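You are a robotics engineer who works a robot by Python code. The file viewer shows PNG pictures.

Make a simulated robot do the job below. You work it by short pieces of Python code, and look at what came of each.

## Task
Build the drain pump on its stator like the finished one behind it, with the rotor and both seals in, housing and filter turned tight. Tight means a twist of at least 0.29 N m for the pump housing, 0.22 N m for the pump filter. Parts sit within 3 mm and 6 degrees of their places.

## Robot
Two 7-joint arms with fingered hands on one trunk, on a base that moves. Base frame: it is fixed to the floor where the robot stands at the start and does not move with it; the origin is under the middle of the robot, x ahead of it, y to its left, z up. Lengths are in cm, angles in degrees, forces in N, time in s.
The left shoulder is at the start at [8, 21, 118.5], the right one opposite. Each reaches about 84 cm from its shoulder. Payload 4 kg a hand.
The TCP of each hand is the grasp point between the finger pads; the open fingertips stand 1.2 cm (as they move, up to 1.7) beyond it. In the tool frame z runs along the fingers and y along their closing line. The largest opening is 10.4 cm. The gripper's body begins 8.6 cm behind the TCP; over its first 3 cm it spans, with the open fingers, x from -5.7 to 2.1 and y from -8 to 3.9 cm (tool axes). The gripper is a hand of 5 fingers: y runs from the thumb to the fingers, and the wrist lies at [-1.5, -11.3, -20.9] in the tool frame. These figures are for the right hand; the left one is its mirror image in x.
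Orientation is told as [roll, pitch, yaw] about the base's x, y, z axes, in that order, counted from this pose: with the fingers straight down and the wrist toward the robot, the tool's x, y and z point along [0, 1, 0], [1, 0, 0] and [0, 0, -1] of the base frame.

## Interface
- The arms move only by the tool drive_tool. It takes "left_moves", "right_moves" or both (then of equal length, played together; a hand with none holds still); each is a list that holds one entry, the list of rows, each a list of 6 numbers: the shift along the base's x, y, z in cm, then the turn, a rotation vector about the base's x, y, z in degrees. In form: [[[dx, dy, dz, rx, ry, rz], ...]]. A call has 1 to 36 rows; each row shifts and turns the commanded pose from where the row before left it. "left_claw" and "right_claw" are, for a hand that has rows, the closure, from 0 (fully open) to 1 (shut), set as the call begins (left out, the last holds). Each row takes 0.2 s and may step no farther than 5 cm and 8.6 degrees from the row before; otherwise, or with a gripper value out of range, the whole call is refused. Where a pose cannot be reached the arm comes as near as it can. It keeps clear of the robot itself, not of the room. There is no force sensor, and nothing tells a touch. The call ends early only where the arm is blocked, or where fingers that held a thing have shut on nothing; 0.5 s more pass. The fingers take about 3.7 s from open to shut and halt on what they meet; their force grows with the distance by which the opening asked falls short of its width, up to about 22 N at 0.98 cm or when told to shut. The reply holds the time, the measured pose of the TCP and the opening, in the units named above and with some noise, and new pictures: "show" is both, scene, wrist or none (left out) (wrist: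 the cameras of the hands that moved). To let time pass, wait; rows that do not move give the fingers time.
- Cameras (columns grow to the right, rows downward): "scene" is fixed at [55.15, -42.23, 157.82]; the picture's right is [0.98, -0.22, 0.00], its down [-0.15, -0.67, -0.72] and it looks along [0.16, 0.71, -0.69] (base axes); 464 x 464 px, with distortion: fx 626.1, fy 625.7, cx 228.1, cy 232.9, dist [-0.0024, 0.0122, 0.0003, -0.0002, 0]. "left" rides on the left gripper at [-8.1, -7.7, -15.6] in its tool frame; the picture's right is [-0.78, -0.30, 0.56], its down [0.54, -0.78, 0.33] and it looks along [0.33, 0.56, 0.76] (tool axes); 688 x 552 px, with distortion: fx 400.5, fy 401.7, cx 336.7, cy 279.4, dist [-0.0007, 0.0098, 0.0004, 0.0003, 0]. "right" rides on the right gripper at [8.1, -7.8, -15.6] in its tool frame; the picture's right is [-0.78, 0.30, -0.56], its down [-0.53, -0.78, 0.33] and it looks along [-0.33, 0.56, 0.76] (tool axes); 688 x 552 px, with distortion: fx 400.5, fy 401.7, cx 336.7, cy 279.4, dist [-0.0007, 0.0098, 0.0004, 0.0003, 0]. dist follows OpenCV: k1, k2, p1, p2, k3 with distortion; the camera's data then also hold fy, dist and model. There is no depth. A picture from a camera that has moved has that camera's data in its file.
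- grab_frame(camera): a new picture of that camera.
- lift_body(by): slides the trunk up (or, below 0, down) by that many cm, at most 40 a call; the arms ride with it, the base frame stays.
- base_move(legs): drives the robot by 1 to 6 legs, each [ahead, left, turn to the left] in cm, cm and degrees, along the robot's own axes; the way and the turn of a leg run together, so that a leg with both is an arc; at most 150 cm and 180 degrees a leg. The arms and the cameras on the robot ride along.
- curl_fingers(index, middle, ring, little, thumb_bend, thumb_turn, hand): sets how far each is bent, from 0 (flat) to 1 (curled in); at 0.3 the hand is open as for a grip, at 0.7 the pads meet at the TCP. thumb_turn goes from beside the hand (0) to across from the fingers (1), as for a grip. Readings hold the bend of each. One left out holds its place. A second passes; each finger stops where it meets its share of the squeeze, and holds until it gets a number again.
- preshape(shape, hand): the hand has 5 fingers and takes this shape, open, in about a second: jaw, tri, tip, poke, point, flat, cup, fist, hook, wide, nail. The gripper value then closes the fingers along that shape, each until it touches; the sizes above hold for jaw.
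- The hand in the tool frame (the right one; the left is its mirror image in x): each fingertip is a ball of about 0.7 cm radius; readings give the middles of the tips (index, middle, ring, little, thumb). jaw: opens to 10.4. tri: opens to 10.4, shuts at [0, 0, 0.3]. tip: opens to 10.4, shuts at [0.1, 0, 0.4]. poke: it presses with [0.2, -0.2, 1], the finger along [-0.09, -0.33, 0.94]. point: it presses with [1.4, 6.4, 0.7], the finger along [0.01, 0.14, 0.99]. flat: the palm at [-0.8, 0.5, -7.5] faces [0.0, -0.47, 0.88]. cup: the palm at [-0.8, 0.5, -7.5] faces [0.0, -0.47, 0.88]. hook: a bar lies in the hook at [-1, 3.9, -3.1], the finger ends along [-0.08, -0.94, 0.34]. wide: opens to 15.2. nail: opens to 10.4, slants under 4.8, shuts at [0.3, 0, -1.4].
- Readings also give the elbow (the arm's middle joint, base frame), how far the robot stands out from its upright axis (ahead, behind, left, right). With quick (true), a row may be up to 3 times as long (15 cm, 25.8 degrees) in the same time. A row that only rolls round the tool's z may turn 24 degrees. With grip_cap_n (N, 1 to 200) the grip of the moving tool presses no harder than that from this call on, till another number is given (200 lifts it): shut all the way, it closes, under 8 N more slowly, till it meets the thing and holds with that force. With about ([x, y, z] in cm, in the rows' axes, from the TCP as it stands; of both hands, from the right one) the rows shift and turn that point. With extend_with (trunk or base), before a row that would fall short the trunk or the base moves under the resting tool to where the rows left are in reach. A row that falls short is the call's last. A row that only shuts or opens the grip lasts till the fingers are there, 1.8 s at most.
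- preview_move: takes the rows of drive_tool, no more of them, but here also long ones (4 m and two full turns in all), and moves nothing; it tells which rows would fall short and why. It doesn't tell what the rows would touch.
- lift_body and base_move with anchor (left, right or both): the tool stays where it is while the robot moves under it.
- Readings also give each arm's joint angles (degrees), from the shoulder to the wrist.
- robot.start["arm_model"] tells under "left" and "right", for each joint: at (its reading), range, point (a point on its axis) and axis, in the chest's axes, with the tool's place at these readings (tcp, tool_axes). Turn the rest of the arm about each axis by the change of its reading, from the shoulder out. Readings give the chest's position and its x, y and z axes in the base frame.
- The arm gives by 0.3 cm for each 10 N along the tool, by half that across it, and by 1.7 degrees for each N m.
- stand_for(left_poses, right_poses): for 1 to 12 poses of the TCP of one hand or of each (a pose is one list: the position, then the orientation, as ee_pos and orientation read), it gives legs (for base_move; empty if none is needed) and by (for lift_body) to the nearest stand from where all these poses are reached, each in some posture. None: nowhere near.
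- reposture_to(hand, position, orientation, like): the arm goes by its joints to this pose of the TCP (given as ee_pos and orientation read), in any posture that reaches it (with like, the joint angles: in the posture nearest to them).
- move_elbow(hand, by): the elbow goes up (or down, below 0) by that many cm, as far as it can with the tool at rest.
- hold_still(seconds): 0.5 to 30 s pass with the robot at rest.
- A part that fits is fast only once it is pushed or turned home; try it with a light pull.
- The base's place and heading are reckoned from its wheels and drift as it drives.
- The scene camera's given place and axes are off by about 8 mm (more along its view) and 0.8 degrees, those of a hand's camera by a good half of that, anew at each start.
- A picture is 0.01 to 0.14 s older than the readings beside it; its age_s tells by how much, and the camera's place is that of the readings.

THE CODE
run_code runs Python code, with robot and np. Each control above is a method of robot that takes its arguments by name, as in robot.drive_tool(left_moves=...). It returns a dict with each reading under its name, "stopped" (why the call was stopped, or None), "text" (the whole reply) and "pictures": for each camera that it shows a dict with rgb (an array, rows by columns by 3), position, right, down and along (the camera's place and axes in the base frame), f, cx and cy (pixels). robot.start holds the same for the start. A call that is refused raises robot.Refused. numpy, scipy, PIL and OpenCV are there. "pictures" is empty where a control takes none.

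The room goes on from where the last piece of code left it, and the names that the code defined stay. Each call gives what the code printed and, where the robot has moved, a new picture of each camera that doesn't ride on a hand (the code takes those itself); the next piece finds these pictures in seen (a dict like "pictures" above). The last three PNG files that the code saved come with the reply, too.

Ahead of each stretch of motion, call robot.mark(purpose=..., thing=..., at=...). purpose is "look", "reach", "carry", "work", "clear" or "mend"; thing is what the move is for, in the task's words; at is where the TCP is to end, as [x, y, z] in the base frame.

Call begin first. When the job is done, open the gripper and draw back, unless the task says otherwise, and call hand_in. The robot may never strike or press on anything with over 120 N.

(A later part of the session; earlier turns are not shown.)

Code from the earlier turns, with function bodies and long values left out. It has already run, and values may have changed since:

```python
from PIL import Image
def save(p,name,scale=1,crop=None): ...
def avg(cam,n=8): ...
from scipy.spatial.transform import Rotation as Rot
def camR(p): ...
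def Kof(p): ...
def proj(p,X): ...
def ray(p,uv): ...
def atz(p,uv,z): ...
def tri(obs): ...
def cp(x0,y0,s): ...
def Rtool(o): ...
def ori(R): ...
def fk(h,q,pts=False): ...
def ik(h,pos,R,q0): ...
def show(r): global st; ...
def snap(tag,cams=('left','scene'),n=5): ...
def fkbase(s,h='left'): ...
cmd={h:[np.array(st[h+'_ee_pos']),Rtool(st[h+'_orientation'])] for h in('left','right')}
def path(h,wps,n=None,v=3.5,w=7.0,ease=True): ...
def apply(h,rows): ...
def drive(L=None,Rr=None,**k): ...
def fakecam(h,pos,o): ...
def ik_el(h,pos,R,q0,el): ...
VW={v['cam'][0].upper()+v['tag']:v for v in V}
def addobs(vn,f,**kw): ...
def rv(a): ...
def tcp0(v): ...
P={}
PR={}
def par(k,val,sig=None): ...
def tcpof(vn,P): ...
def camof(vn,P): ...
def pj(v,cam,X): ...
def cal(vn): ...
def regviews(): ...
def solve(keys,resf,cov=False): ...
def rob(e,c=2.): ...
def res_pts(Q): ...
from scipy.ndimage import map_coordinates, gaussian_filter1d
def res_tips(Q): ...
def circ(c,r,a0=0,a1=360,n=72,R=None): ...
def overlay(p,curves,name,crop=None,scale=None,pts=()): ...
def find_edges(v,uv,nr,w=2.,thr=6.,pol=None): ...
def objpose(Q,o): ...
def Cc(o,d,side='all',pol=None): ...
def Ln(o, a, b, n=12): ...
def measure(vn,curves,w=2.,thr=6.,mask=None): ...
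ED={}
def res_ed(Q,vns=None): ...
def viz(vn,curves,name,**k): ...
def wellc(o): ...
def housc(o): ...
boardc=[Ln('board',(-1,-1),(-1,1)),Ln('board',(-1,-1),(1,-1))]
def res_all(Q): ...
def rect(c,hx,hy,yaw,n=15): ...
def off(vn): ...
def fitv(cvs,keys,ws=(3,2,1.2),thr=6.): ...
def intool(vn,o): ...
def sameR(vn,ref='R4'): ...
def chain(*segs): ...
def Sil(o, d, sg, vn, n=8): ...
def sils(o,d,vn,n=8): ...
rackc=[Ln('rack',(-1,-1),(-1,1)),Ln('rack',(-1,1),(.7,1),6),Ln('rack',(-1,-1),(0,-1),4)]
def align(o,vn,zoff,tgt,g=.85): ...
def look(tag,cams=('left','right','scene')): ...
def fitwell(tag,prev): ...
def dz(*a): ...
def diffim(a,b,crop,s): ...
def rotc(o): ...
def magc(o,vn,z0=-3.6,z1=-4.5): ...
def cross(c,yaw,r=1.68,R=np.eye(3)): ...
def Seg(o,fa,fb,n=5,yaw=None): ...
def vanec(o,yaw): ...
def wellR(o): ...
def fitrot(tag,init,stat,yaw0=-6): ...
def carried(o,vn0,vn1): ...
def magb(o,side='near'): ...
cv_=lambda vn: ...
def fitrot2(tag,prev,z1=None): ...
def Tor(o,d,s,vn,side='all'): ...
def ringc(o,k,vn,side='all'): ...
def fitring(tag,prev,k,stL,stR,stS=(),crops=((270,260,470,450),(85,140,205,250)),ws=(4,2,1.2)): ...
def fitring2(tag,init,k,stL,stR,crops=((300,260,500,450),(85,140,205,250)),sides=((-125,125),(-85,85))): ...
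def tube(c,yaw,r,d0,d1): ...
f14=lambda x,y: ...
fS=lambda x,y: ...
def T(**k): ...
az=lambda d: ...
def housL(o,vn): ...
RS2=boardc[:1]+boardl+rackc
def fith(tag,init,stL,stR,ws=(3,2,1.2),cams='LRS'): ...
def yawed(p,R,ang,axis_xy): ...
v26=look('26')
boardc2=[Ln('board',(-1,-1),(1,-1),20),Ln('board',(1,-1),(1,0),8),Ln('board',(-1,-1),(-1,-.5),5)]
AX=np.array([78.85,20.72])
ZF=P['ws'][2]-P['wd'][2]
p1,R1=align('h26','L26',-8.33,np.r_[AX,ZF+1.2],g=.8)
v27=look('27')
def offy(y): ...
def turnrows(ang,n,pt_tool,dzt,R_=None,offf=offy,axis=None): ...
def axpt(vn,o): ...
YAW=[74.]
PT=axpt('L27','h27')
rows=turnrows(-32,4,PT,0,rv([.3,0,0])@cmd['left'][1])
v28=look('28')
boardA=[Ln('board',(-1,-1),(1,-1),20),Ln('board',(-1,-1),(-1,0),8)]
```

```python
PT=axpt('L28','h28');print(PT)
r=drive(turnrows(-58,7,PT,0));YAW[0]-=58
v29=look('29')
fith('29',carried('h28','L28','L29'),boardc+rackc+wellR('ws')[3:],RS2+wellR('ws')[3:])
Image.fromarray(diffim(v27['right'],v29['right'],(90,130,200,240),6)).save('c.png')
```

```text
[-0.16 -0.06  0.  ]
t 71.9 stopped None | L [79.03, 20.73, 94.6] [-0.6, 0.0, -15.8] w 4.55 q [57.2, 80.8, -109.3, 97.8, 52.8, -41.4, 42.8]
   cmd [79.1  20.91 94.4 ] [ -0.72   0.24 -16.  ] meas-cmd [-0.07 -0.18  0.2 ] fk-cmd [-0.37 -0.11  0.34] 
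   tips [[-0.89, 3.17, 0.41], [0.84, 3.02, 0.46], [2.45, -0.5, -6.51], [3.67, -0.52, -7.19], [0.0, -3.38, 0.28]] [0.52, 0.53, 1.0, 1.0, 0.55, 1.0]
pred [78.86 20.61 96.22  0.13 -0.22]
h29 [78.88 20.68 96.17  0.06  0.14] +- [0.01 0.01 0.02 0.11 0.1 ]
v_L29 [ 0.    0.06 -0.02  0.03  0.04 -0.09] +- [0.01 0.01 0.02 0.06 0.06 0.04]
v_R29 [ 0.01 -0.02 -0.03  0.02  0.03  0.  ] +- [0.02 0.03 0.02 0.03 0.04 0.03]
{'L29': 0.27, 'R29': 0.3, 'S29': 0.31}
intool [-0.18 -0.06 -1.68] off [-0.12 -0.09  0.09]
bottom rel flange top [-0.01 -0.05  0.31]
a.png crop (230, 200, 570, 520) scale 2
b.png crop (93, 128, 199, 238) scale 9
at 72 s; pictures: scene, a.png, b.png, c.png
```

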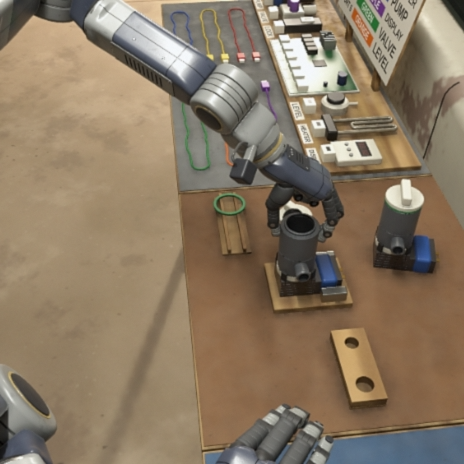

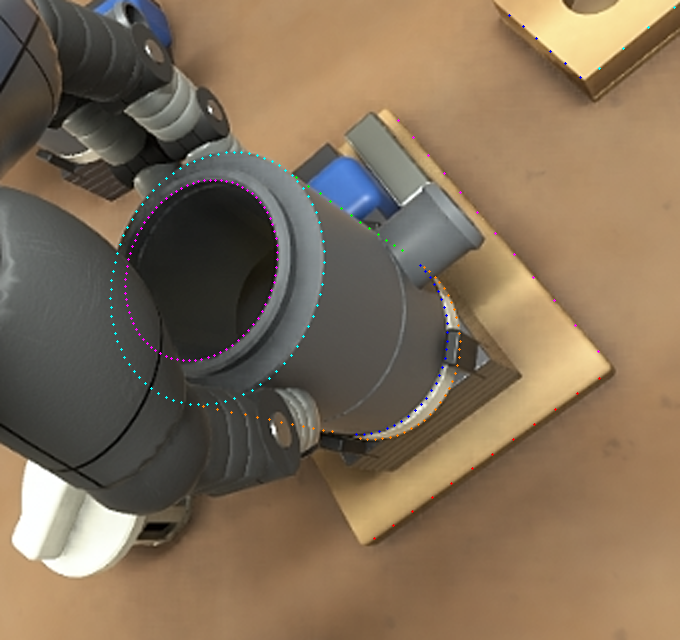

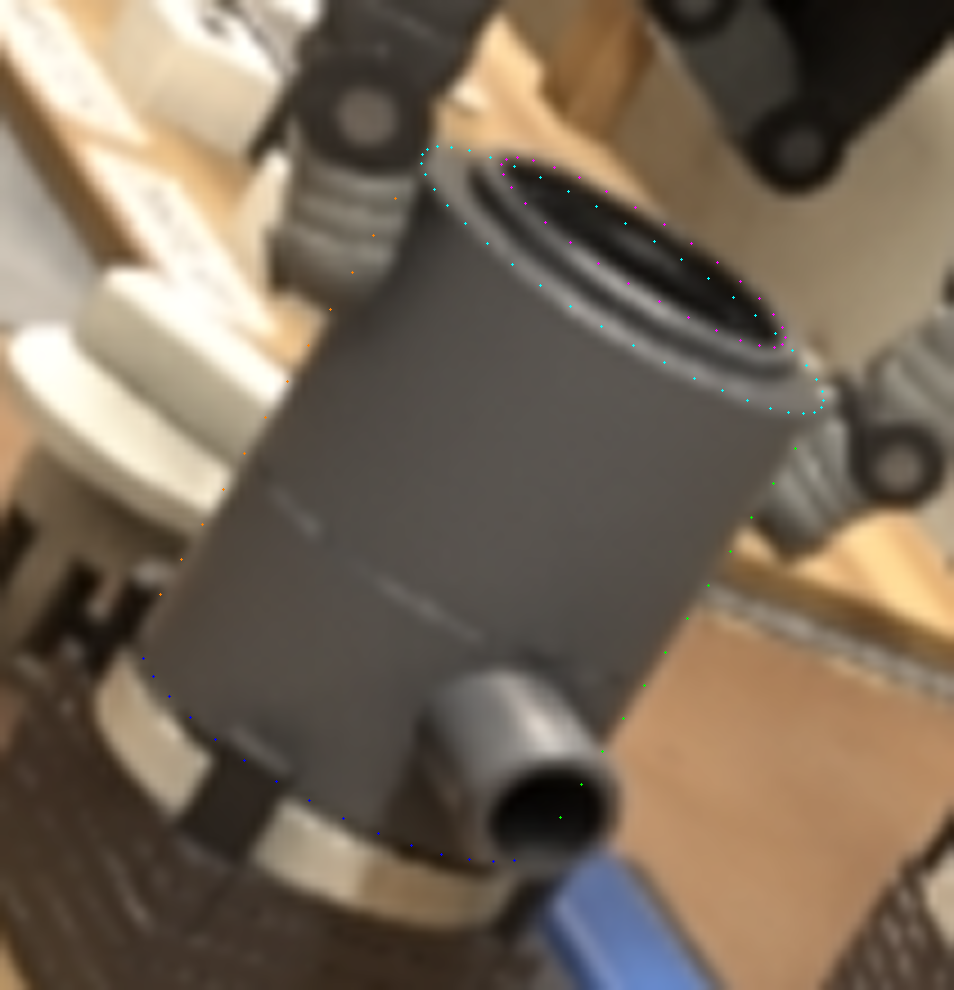

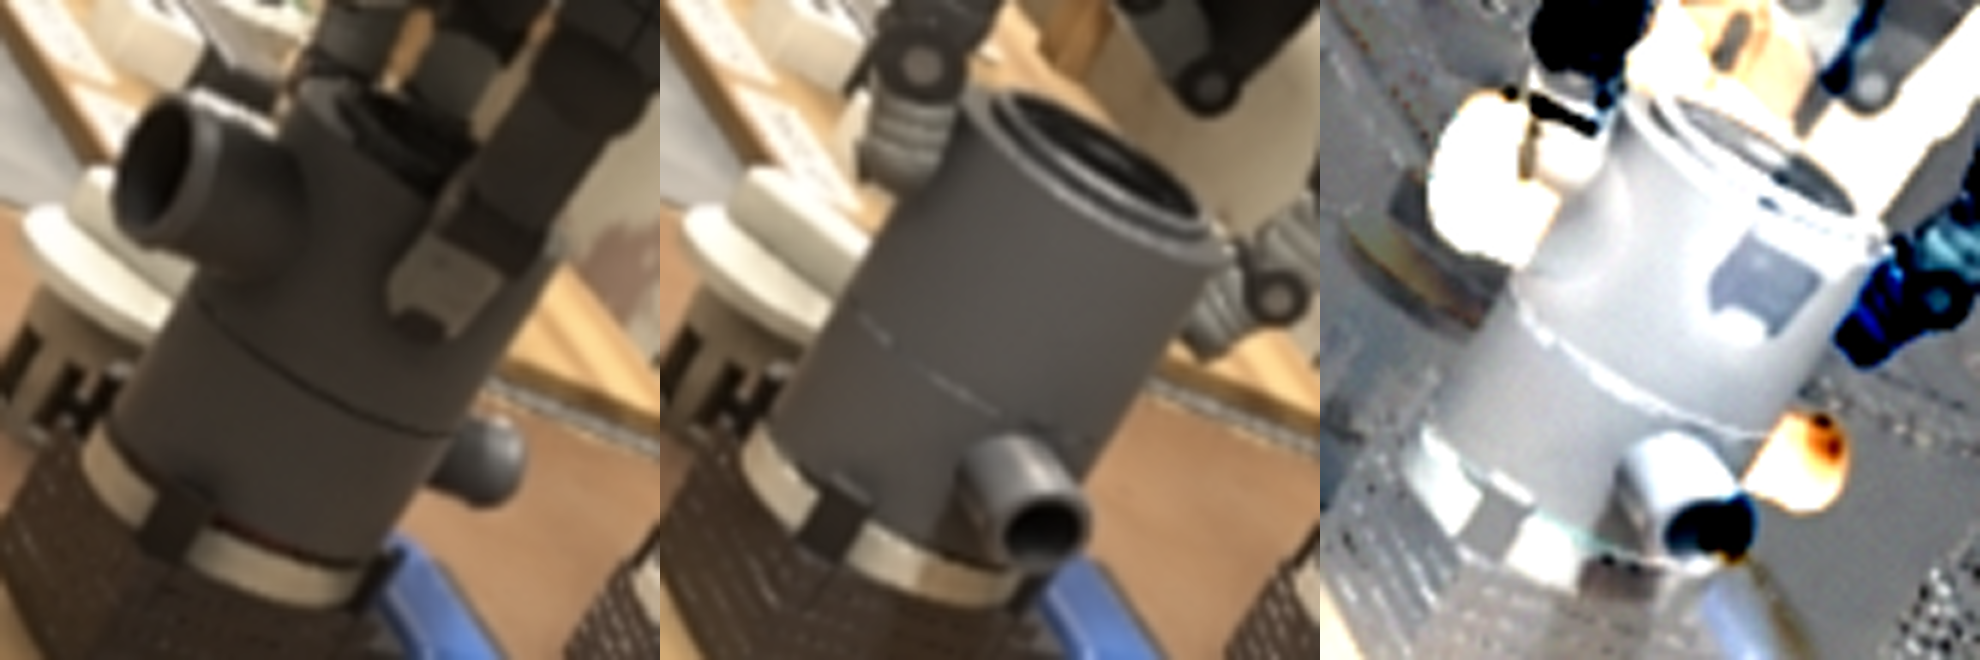

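```python
PT=axpt('L29','h29');print(PT)
# offset model: fixed part + part that turns with the tool
A_=[];b_=[]
for vn in('L7','L14','L17','L22','L29','L28','L27','L26'):
    y=ori(tcpof(vn,P)[1])[2];A_.append(np.c_[np.eye(2),rv([0,0,y])[:2,:2]]);b_.append(off(vn)[:2])
A_=np.vstack(A_+[np.c_[np.zeros((2,2)),np.eye(2)*.8]]);OM=np.linalg.lstsq(A_,np.r_[np.concatenate(b_),0,0],rcond=None)[0];print(OM)
def offm(y):return np.r_[OM[:2]+rv([0,0,y])[:2,:2]@OM[2:],0]
print(robot.preview_move(left_moves=[turnrows(-208,26,PT,-.25,offf=offm)])['text'])
r=drive(turnrows(-96,12,PT,-.1,offf=offm));YAW[0]-=96
v30=look('30')
boardB=[Ln('board',(-1,-1),(-1,1),20),Ln('board',(-1,1),(0,1),12)]
fith('30',carried('h29','L29','L30'),boardB+wellR('ws')[3:],RS2+wellR('ws')[3:]);print(r['text'][-520:-260])
```

```text
[-0.16 -0.06  0.  ]
[-0.   -0.04 -0.12 -0.06]
left hand would fall short: row 24, 25, 26 (row 24: joint 6, 7 at its end (1 is at the shoulder); short by 0.2 cm and 7.0 degrees; another posture of the arm reaches the last pose; with extend_with the robot looks for a place from which the rows are in reach)
left fingertips at the last pose, as now bent (base frame): [[76.8, 23.4, 93.7], [75.7, 22.1, 93.7], [77.0, 18.4, 100.6], [76.1, 17.6, 101.2], [80.9, 18.3, 93.8]]
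t 74.6 stopped None | L [78.84, 20.47, 94.43] [-0.5, 0.0, -111.8] w 4.57 q [37.2, 76.3, -94.6, 51.5, 118.7, -84.3, -101.8]
   cmd [78.99 20.5  94.3 ] [  -0.72    0.24 -112.  ] meas-cmd [-0.15 -0.03  0.13] fk-cmd [-0.28 -0.22  0.21] 
   tips [[-0.96, 3.01, 0.37], [0.79, 2.88, 0.42], [2.45, -0.5, -6.51], [3.67, -0.52, -7.19], [0.0, -3.38, 0.28]] [0.52, 0.53, 1.0, 1.0, 0.54, 1.0]
pred [78.73 20.56 96.06  0.09 -0.18]
h30 [78.88 20.72 95.99 -0.05 -0.06] +- [0.01 0.02 0.02 0.1  0.11]
v_L30 [ 0.1   0.14 -0.04 -0.    0.06  0.01] +- [0.01 0.01 0.03 0.06 0.06 0.07]
v_R30 [ 0.01 -0.02 -0.03 -0.    0.03 -0.02] +- [0.02 0.03 0.02 0.03 0.04 0.03]
{'L30': 0.31, 'R30': 0.28, 'S30': 0.37}
intool [-0.14 -0.09 -1.65] off [-0.03  0.09  0.04]
bottom rel flange top [ 0.02 -0.02  0.13]
a.png crop (230, 200, 570, 520) scale 2
b.png crop (92, 129, 198, 239) scale 9
[[0.64, 5.73, 0.24], [-1.11, 5.94, 0.41], [-2.83, 5.95, -0.04], [-4.32, 5.68, -1.89], [-0.01, -5.83, 0.23]]
right_joint angles: [-69.4, 26.7, 130.4, 121.8, 61.3, -115.8, -81.7]
right_elbow: [38.1, -6.82, 102.21]
left joints allow a turn about the tool's z of:
at 75 s; pictures: scene, a.png, b.png
```

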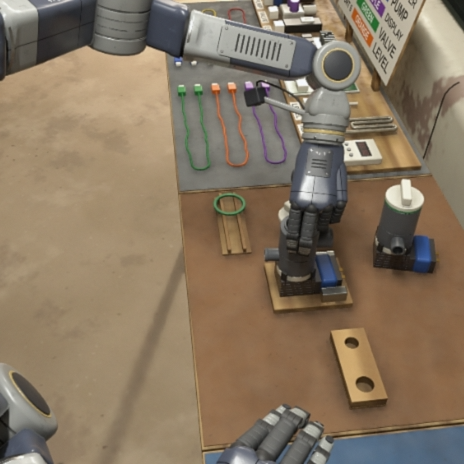

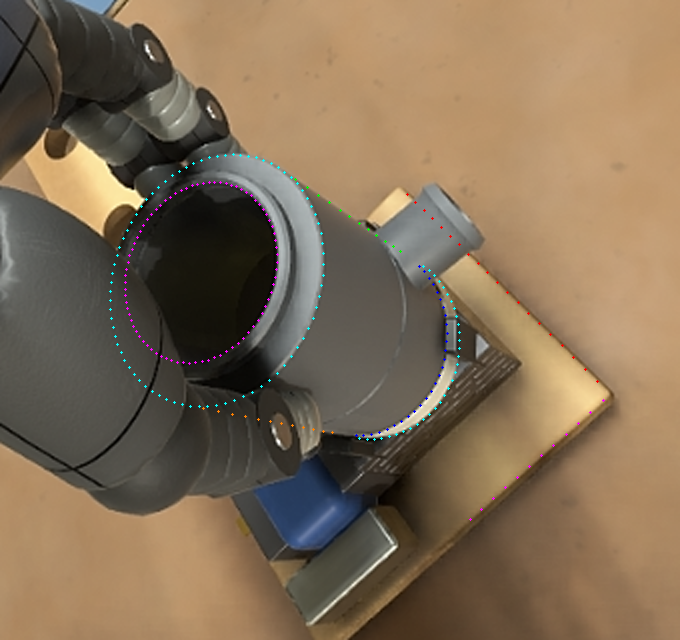

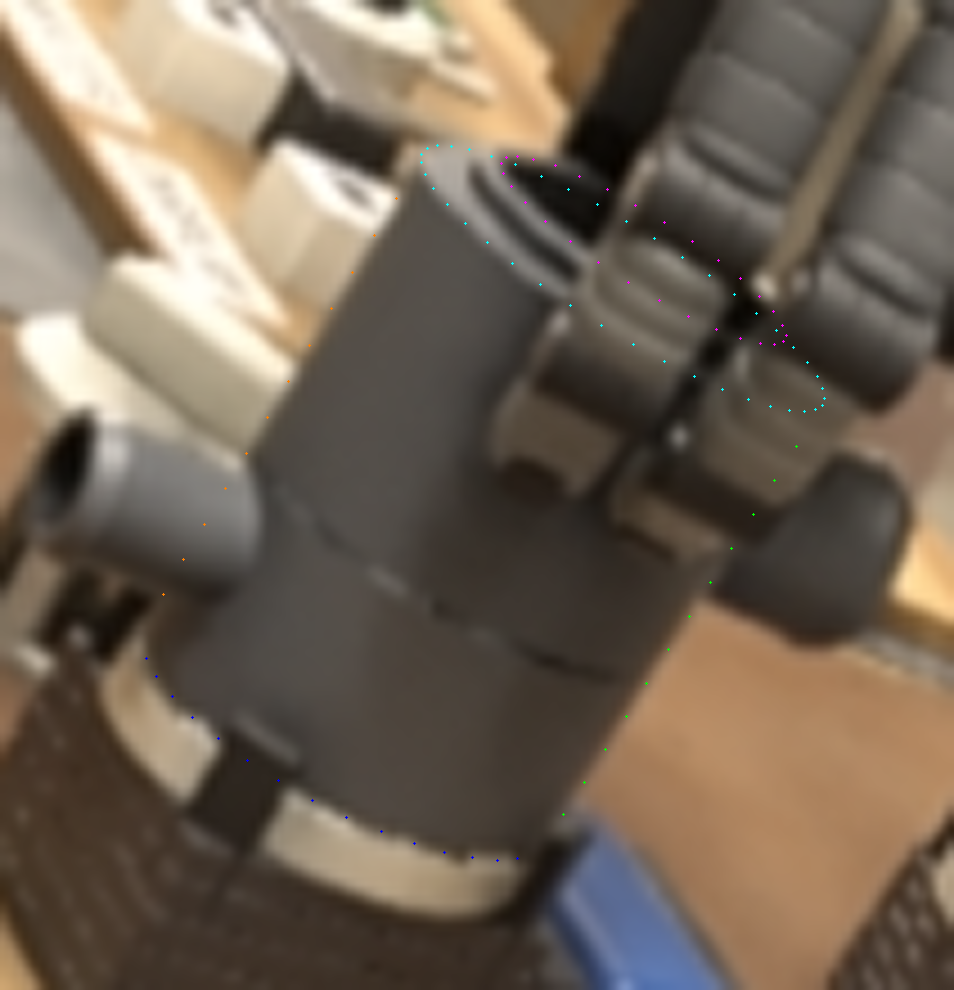

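```python
def portc(o,yk,vn):
    out=[]
    for s in(1,-1):
        def fn(Q,t,s=s):
            c,R=objpose(Q,o);d=R@rv([0,0,Q[yk][0]])[:,0];X=c+R[:,2]*Q['pd'][1]+d*(3.15+1.2*t[:,None]);N=np.cross(d,camof(vn,P)[0]-X);N/=np.linalg.norm(N,axis=1)[:,None];return X+s*Q['pd'][0]*N
        out.append(dict(fn=fn,ts=lambda vn:np.linspace(0,1,10),pol=None,name='port'))
    return out
par('pd',[.92,-6.26],[.1,.001])
def portyaw(tag,o,guess):
    vn='L'+tag;par('py',[guess]);sv=ED.get(vn)
    for w in(4,2,1.2):
        ED[vn]=measure(vn,portc(o,'py',vn),w,3);solve(['py','pd'],lambda Q:res_ed(Q,[vn]))
    if sv is None:del ED[vn]
    else:ED[vn]=sv
    return P['py'][0]
for t in('25','26','27','28','29','30'):
    y=ori(tcpof('L'+t,P)[1])[2];py=portyaw(t,'h'+t,y-80);print(t,round(py,1),round(py-y,2),P['pd'])
def yerr(r): return (r['left_orientation'][2]-ori(cmd['left'][1])[2]+180)%360-180
for i in range(7):
    r=drive(turnrows(-12,2,PT,-.02,offf=offm));YAW[0]-=12
    print('YAW',YAW,'err',round(yerr(r),2))
    if yerr(r)>.55 or r['stopped']:break
v31=look('31')
boardC=[Ln('board',(-1,1),(1,1),20),Ln('board',(-1,0),(-1,1),8)]
fith('31',carried('h30','L30','L31'),boardC+wellR('ws')[3:],RS2+wellR('ws')[3:])
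y=ori(tcpof('L31',P)[1])[2];py=portyaw('31','h31',y-79);print(round(py,1),round(py-y,2))
```

```text
25 -86.9 -81.02 [ 0.99 -6.26]
26 -6.2 -80.29 [ 1.01 -6.26]
27 -5.0 -79.3 [ 1.01 -6.26]
28 -38.5 -80.56 [ 1.01 -6.26]
29 -95.9 -80.03 [ 1.   -6.26]
30 -192.1 -80.26 [ 0.99 -6.26]
t 75.5 stopped None | L [78.95, 20.31, 94.49] [-0.5, 0.1, -123.9] w 4.59 q [31.8, 76.6, -93.9, 44.9, 117.5, -91.7, -112.5]
   cmd [78.93 20.48 94.28] [  -0.72    0.24 -124.  ] meas-cmd [ 0.02 -0.17  0.21] fk-cmd [-0.15 -0.34  0.24] 
   tips [[-0.82, 3.0, 0.49], [0.95, 2.8, 0.42], [2.45, -0.5, -6.51], [3.67, -0.52, -7.19], [-0.45, -3.44, 0.33]] [0.52, 0.54, 1.0, 1.0, 0.54, 0.98]
YAW [-124.0] err 0.1
t 76.4 stopped None | L [79.12, 20.22, 94.41] [-0.5, 0.2, -134.6] w 4.59 q [27.0, 77.9, -95.8, 39.9, 117.5, -96.9, -122.3]
   cmd [78.87 20.47 94.26] [  -0.72    0.24 -136.  ] meas-cmd [ 0.25 -0.25  0.15] fk-cmd [-0.1  -0.37  0.38] 
   tips [[-0.65, 3.09, 0.34], [1.04, 2.73, 0.38], [2.45, -0.5, -6.51], [3.67, -0.52, -7.19], [-0.8, -3.52, 0.33]] [0.52, 0.55, 1.0, 1.0, 0.55, 0.96]
YAW [-136.0] err 1.4
pred [78.96 20.33 95.96  0.05 -0.2 ]
h31 [78.99 20.56 95.99  1.24  1.2 ] +- [0.02 0.02 0.02 0.15 0.16]
v_L31 [ 0.05  0.1  -0.07 -0.01 -0.01  0.01] +- [0.01 0.02 0.04 0.07 0.06 0.07]
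v_R31 [ 0.03 -0.04 -0.03  0.    0.05 -0.06] +- [0.03 0.03 0.02 0.03 0.04 0.03]
{'L31': 0.37, 'R31': 0.3, 'S31': 0.41}
intool [-0.25 -0.16 -1.74] off [ 0.17 -0.18 -0.02]
bottom rel flange top [-0.05  0.01  0.13]
a.png crop (230, 200, 570, 520) scale 2
b.png crop (91, 129, 198, 239) scale 9
-213.3 -78.66
at 76 s; pictures: scene, a.png, b.png
```

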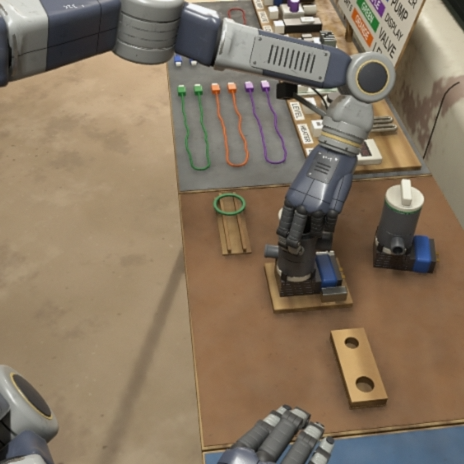

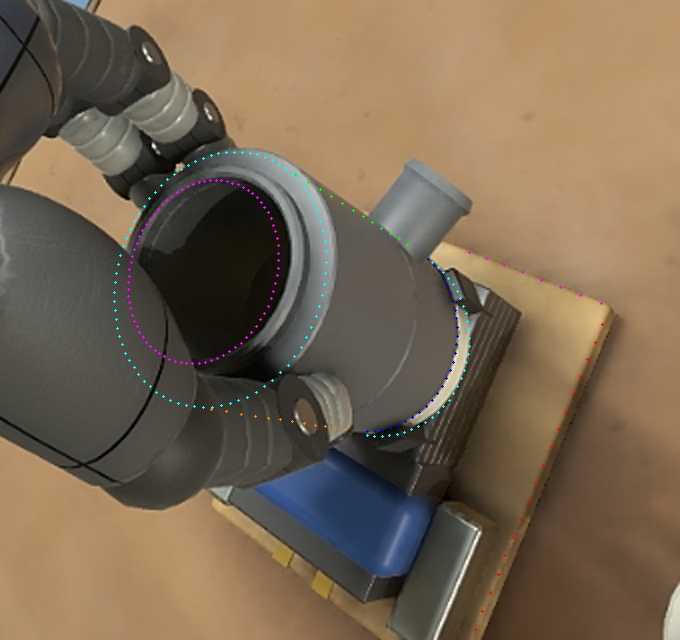

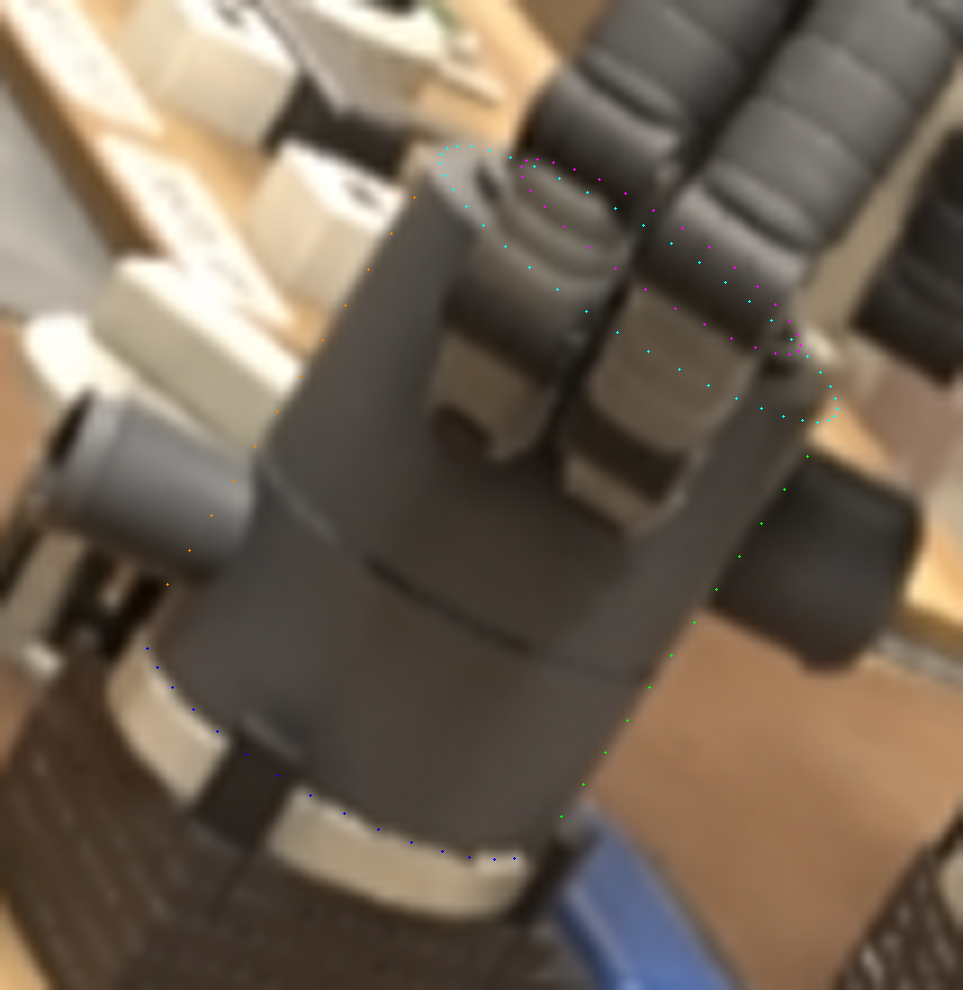

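```python
par('v_L31',[.2,0,0,0,0,0]);PR['v_L31']=(np.zeros(6),np.array([.3]*3+[.15]*3))
par('h31',np.r_[P['h30'][:2],95.97,0,0])
cv={'L31':housL('h31','L31')+boardC+wellR('ws')[3:]};fitv(cv,[],ws=(8,6,4,2,1.2),thr=4)
fith('31',P['h31'],boardC+wellR('ws')[3:],RS2+wellR('ws')[3:],ws=(2,1.2))
y=ori(tcpof('L31',P)[1])[2];py=portyaw('31','h31',y-66);print(y,round(py,1),round(py-y,2),P['pd'])
viz('L31',portc('h31','py','L31'),'c.png')
print(robot.preview_move(left_moves=[[[0,0,0,0,0,10]]*32])['text'])
```

```text
v_L31 [0.11 0.14 0.02 0.02 0.06 0.15] +- [0.01 0.01 0.02 0.06 0.06 0.11]
{'L31': 0.35}
pred [78.88 20.72 95.97  0.    0.  ]
h31 [78.89 20.74 95.98 -0.07  0.09] +- [0.02 0.02 0.02 0.13 0.14]
v_L31 [ 0.12  0.15  0.02 -0.05  0.11  0.14] +- [0.02 0.02 0.03 0.12 0.11 0.11]
v_R31 [ 0.02 -0.04 -0.03  0.01  0.04 -0.04] +- [0.03 0.03 0.02 0.03 0.04 0.03]
{'L31': 0.34, 'R31': 0.28, 'S31': 0.38}
intool [-0.45 -0.14 -1.64] off [ 0.24 -0.13  0.07]
bottom rel flange top [ 0.01 -0.    0.12]
a.png crop (230, 200, 570, 520) scale 2
b.png crop (92, 129, 197, 238) scale 9
-134.47159390427768 -202.0 -67.54 [ 0.99 -6.26]
c.png crop (401, 271, 474, 340) scale 13
every row is in reach
left fingertips at the last pose, as now bent (base frame): [[75.6, 20.8, 93.8], [76.1, 19.2, 93.9], [79.4, 17.8, 100.7], [79.5, 16.6, 101.3], [82.2, 21.4, 93.9]]
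at 76 s; pictures: scene, a.png, b.png, c.png
```

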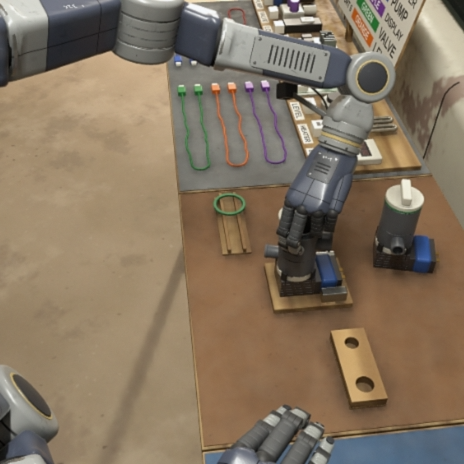

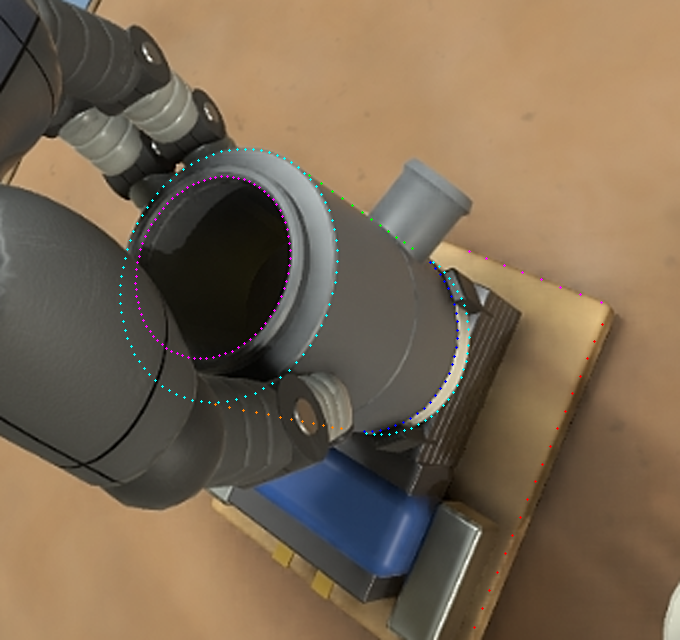

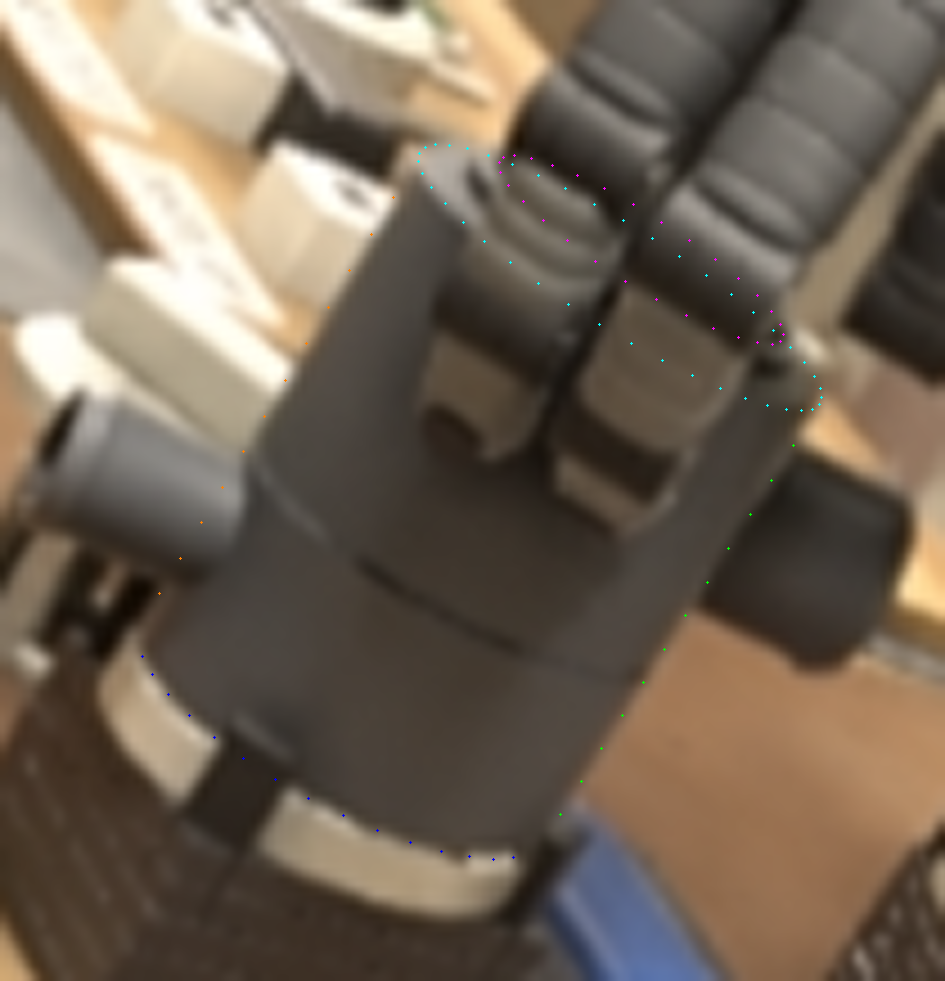

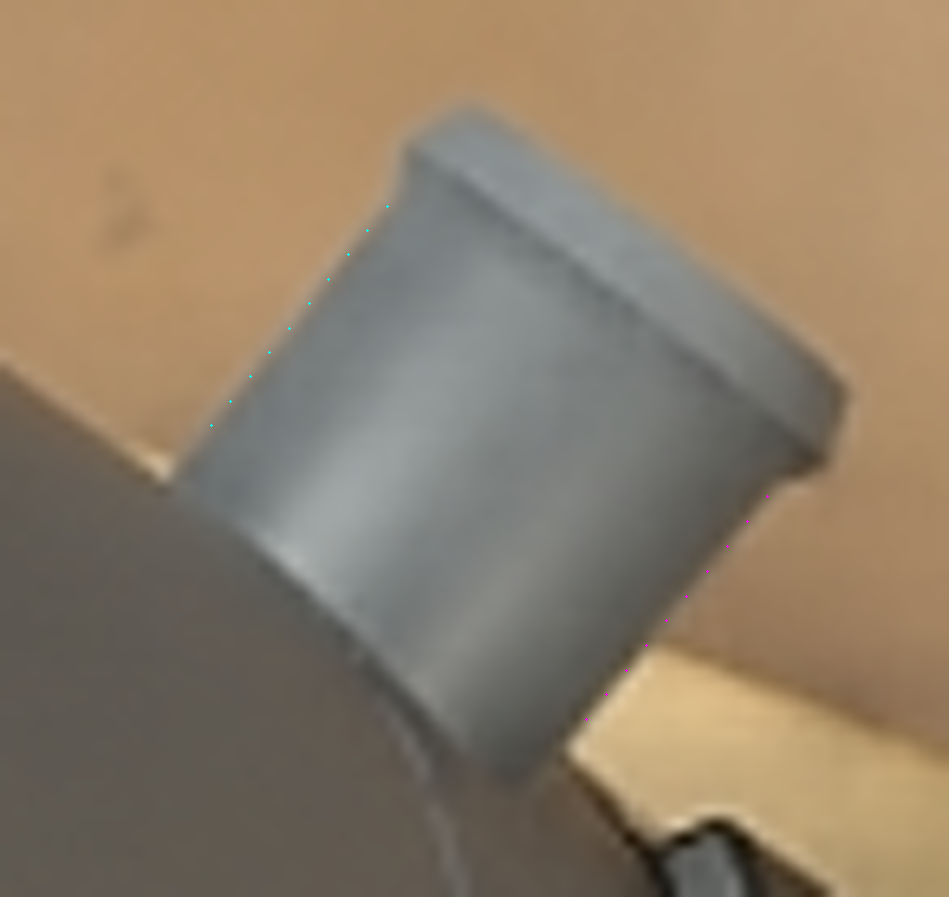

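```python
print(robot.preview_move(left_moves=[[[0,0,.04,0,0,10]]*35])['text'])
robot.mark(purpose='mend',thing='pump housing: restart its thread so the ports end as on the finished pump',at=[78.8,20.7,95.5])
AX=np.array([78.87,20.71])
r=drive(turnrows(40,5,PT,.12,offf=offm));YAW[0]+=40;print(yerr(r))
v32=look('32');fith('32',np.r_[AX,96.02,0,0],boardB+wellR('ws')[3:],RS2+wellR('ws')[3:],ws=(5,3,2,1.2))
y=ori(tcpof('L32',P)[1])[2];py=portyaw('32','h32',y-80);print(y,round(py,1),round(py-y,2),P['pd']);viz('L32',portc('h32','py','L32'),'b.png');
```

```text
left hand would fall short: row 33, 34, 35 (row 33: joint 6, 7 at its end (1 is at the shoulder); short by 0.2 cm and 5.0 degrees; another posture of the arm reaches the last pose; with extend_with the robot looks for a place from which the rows are in reach)
left fingertips at the last pose, as now bent (base frame): [[75.8, 19.2, 95.2], [77.1, 18.0, 95.3], [80.6, 18.5, 102.1], [81.3, 17.5, 102.7], [81.2, 23.0, 95.3]]
t 78.0 stopped None | L [78.98, 20.51, 94.37] [-0.9, 0.1, -96.4] w 4.5 q [43.3, 75.6, -95.0, 59.6, 117.5, -74.4, -87.3]
   cmd [79.07 20.54 94.38] [ -0.72   0.24 -96.  ] meas-cmd [-0.09 -0.03 -0.01] fk-cmd [-0.2  -0.25  0.2 ] 
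   tips [[-0.91, 2.94, 0.31], [0.83, 2.93, 0.42], [2.45, -0.5, -6.51], [3.67, -0.52, -7.19], [0.18, -3.4, 0.3]] [0.52, 0.54, 1.0, 1.0, 0.54, 1.0]
-0.3951005814284372
pred [78.87 20.71 96.02  0.    0.  ]
h32 [78.9  20.73 95.97 -0.04 -0.01] +- [0.01 0.02 0.02 0.11 0.11]
v_L32 [ 0.13  0.18 -0.02 -0.01  0.02  0.01] +- [0.01 0.01 0.03 0.06 0.06 0.07]
v_R32 [ 0.02 -0.03 -0.04 -0.02  0.04 -0.04] +- [0.02 0.03 0.02 0.03 0.04 0.03]
{'L32': 0.3, 'R32': 0.31, 'S32': 0.32}
intool [-0.27 -0.12 -1.72] off [ 0.06  0.05 -0.13]
bottom rel flange top [ 0.04 -0.01  0.11]
a.png crop (230, 200, 570, 520) scale 2
b.png crop (92, 129, 198, 238) scale 9
-96.36099665341182 -176.8 -80.41 [ 0.96 -6.26]
b.png crop (408, 281, 480, 353) scale 13
at 78 s; pictures: scene, a.png, b.png
```

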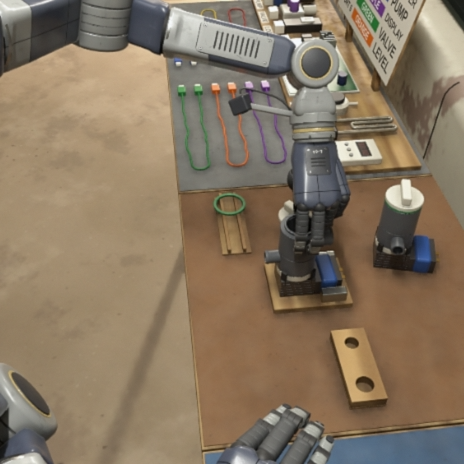

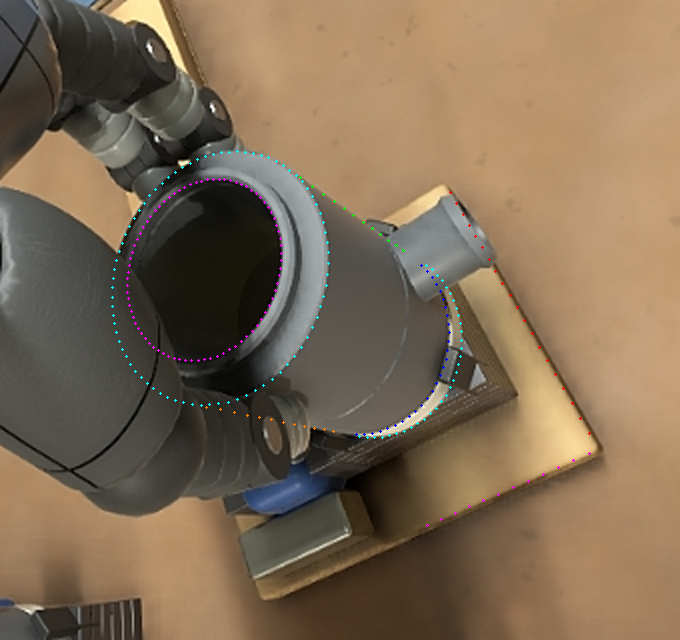

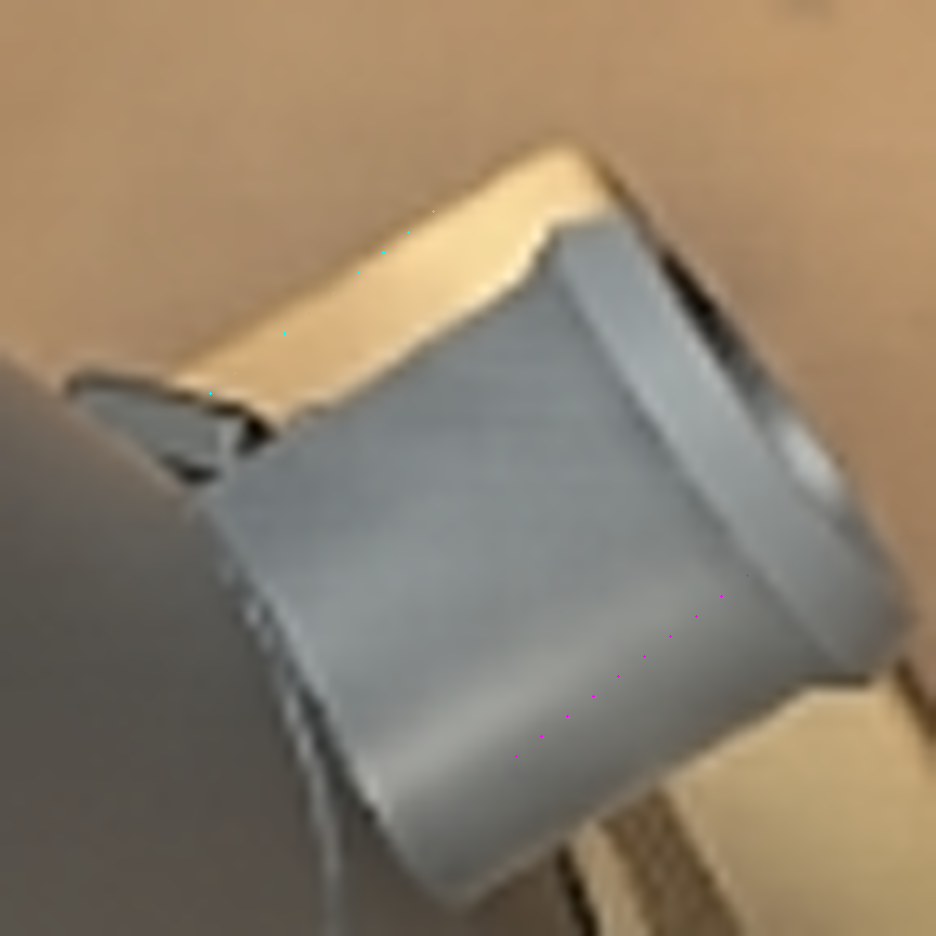

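```python
par('pd',[1.0,-6.26],[.01,.001])
def edgescore(vn,curves):
    v=VW[vn];cam=camof(vn,P);im=v['rgb'].astype(np.float32);S=[]
    for c in curves:
        t=c['ts'](vn);uv=pj(v,cam,c['fn'](P,t));tg=pj(v,cam,c['fn'](P,t+1e-3))-uv;tg/=np.linalg.norm(tg,axis=1)[:,None];nr=np.c_[-tg[:,1],tg[:,0]]
        g=lambda xy:np.stack([map_coordinates(im[...,k],[xy[:,1],xy[:,0]],order=1,mode='nearest') for k in range(3)],-1)
        S.append(np.sqrt(np.linalg.norm(g(uv+nr)-g(uv-nr),axis=1)).mean())
    return np.sum(S)
def portyaw2(tag,name='c.png'):
    vn='L'+tag;y=ori(tcpof(vn,P)[1])[2];y+=360*round((YAW[0]-y)/360);sc=[];gs=np.arange(-115,-50,1.)
    for g in gs: par('py',[y+g]);sc.append(edgescore(vn,portc('h'+tag,'py',vn)))
    py=portyaw(tag,'h'+tag,y+gs[np.argmax(sc)]);print('hand',round(y,1),'port',round(py,1),'port-hand',round(py-y,1));viz(vn,portc('h'+tag,'py',vn),name,scale=6);return py
portyaw2('32')
PT=np.array([-.2,-.09,0])
r=drive(turnrows(156,19,PT,.3,offf=offm));YAW[0]+=156;print(yerr(r))
v33=look('33');fith('33',np.r_[AX,96.25,0,0],boardc2+wellR('ws')[3:],RS2+wellR('ws')[3:],ws=(5,3,2,1.2));portyaw2('33')
print(robot.preview_move(left_moves=[[[0,0,0,0,0,5]]*30])['text'])
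```

```text
hand -96.4 port -183.5 port-hand -87.1
c.png crop (413, 287, 484, 360) scale 6
t 82.2 stopped None | L [78.64, 20.83, 94.64] [-0.9, 0.2, 60.0] w 4.39 q [34.0, 70.8, -97.4, 89.7, 37.8, -100.0, 118.0]
   cmd [78.75 21.06 94.68] [-0.72  0.24 60.  ] meas-cmd [-0.11 -0.23 -0.04] fk-cmd [-0.41 -0.15  0.12] 
   tips [[-0.95, 3.05, 0.41], [0.83, 2.93, 0.42], [2.45, -0.5, -6.51], [3.67, -0.52, -7.19], [0.09, -3.37, 0.26]] [0.52, 0.53, 1.0, 1.0, 0.54, 1.0]
0.004899418571454817
pred [78.87 20.71 96.25  0.    0.  ]
h33 [78.89 20.7  96.29 -0.1  -0.11] +- [0.01 0.02 0.02 0.1  0.11]
v_L33 [ 0.05  0.03  0.05 -0.01 -0.02 -0.  ] +- [0.01 0.01 0.03 0.06 0.06 0.06]
v_R33 [ 0.03 -0.05 -0.05 -0.03  0.04 -0.06] +- [0.02 0.03 0.02 0.03 0.04 0.03]
{'L33': 0.3, 'R33': 0.28, 'S33': 0.34}
intool [-0.35 -0.06 -1.68] off [-0.11 -0.15 -0.07]
bottom rel flange top [ 0.04 -0.04  0.43]
a.png crop (230, 200, 570, 520) scale 2
b.png crop (93, 127, 199, 236) scale 9
hand 60.0 port -25.2 port-hand -85.2
c.png crop (413, 283, 484, 357) scale 6
left hand would fall short: row 27, 28, 29, 30 (row 27: joint 6, 7 at its end (1 is at the shoulder); short by 0.3 cm and 5.0 degrees; another posture of the arm reaches the last pose; with extend_with the robot looks for a place from which the rows are in reach)
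left fingertips at the last pose, as now bent (base frame): [[75.5, 20.2, 94.3], [76.5, 18.8, 94.3], [80.3, 19.0, 101.2], [80.9, 17.9, 101.7], [81.6, 22.6, 94.4]]
at 82 s; pictures: scene, a.png, b.png, c.png
```

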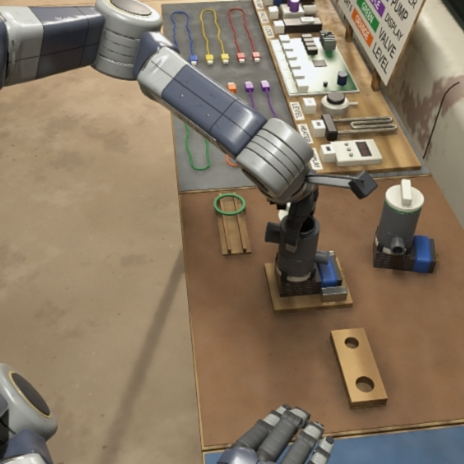

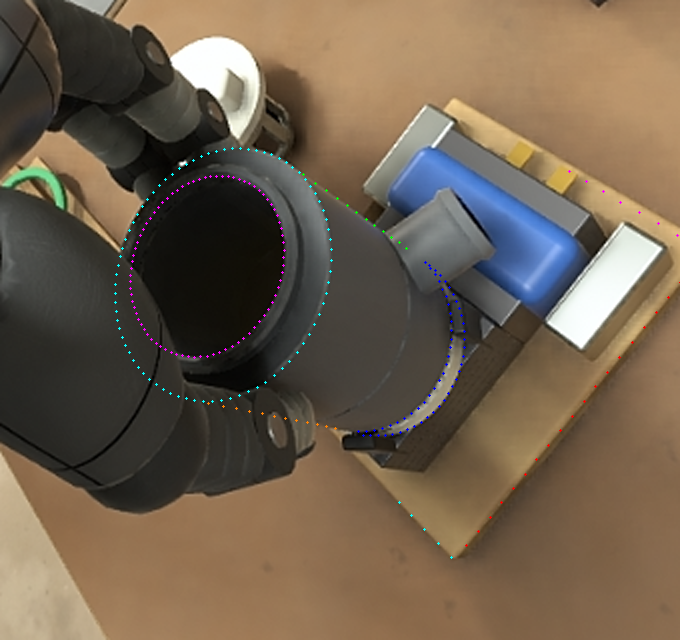

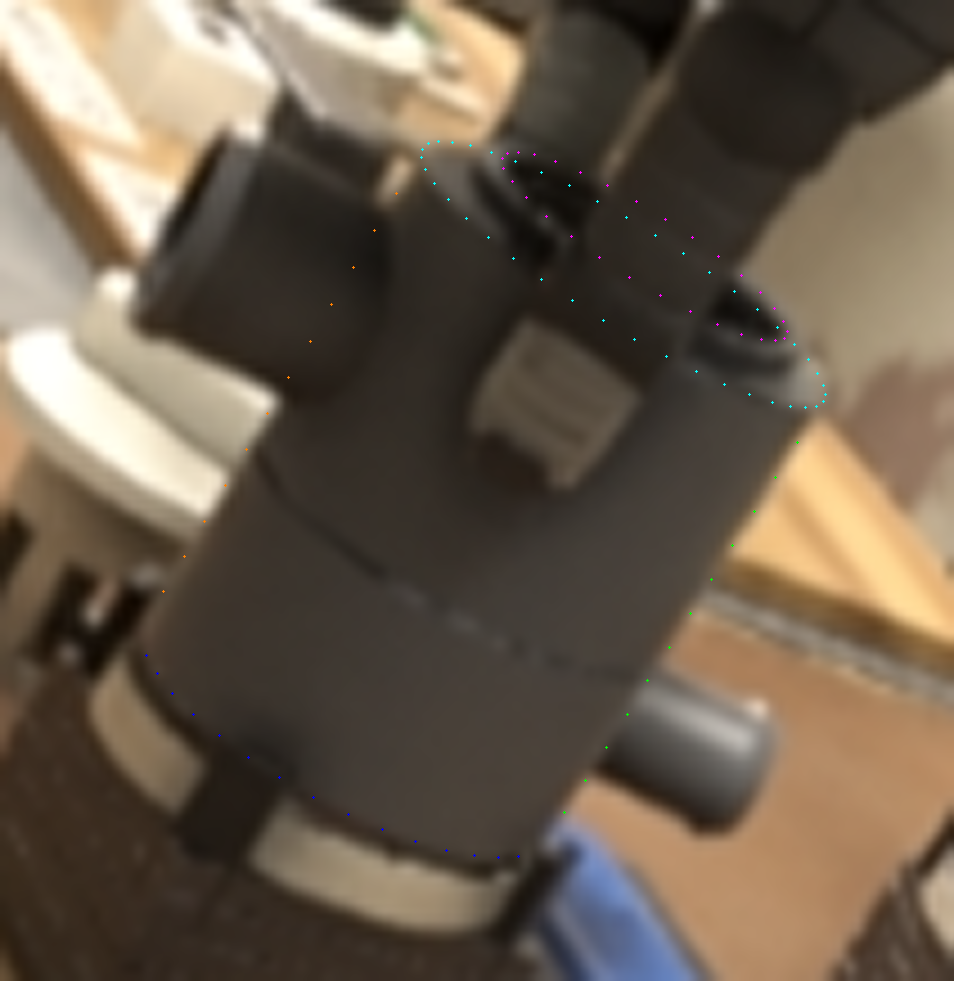

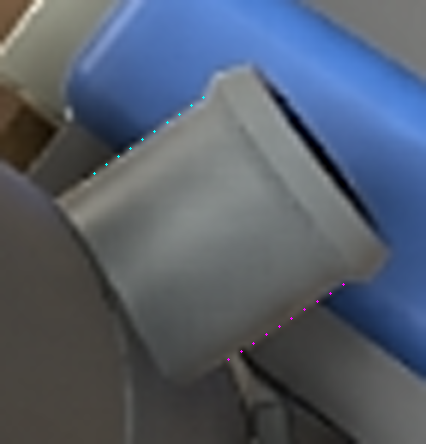

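```python
PT=axpt('L33','h33')*.5+PT*.5;print(PT)
r=drive(turnrows(32,4,PT,.3,offf=offm));YAW[0]+=32;print(yerr(r))
v34=look('34');fith('34',carried('h33','L33','L34'),boardc2+wellR('ws')[3:],RS2+wellR('ws')[3:],ws=(5,3,2,1.2));portyaw2('34')
```

```text
[-0.26 -0.07  0.  ]
t 83.5 stopped None | L [78.35, 20.79, 95.07] [-0.5, 0.1, 92.0] w 4.47 q [23.6, 72.5, -93.0, 74.2, 51.1, -112.0, 141.4]
   cmd [78.54 20.93 94.98] [-0.72  0.24 92.  ] meas-cmd [-0.19 -0.14  0.09] fk-cmd [-0.48 -0.15  0.18] 
   tips [[-0.95, 3.05, 0.41], [0.83, 2.93, 0.42], [2.45, -0.5, -6.51], [3.67, -0.52, -7.19], [0.01, -3.4, 0.37]] [0.52, 0.54, 1.0, 1.0, 0.54, 1.0]
0.004899418571540082
pred [78.64 20.78 96.65  0.06  0.23]
h34 [78.89 20.77 96.64  0.35  1.6 ] +- [0.01 0.02 0.02 0.1  0.11]
v_L34 [ 0.15  0.01  0.01  0.    0.03 -0.01] +- [0.01 0.01 0.03 0.06 0.06 0.06]
v_R34 [ 0.02 -0.03 -0.05 -0.02  0.03 -0.03] +- [0.02 0.03 0.02 0.03 0.04 0.03]
{'L34': 0.32, 'R34': 0.3, 'S34': 0.35}
intool [-0.44 -0.08 -1.66] off [-0.09 -0.09  0.  ]
bottom rel flange top [-0.21  0.09  0.78]
a.png crop (230, 200, 570, 520) scale 2
b.png crop (93, 124, 200, 234) scale 9
hand 92.0 port 8.3 port-hand -83.7
c.png crop (411, 283, 483, 356) scale 6
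at 83 s; pictures: scene, a.png, b.png, c.png
```

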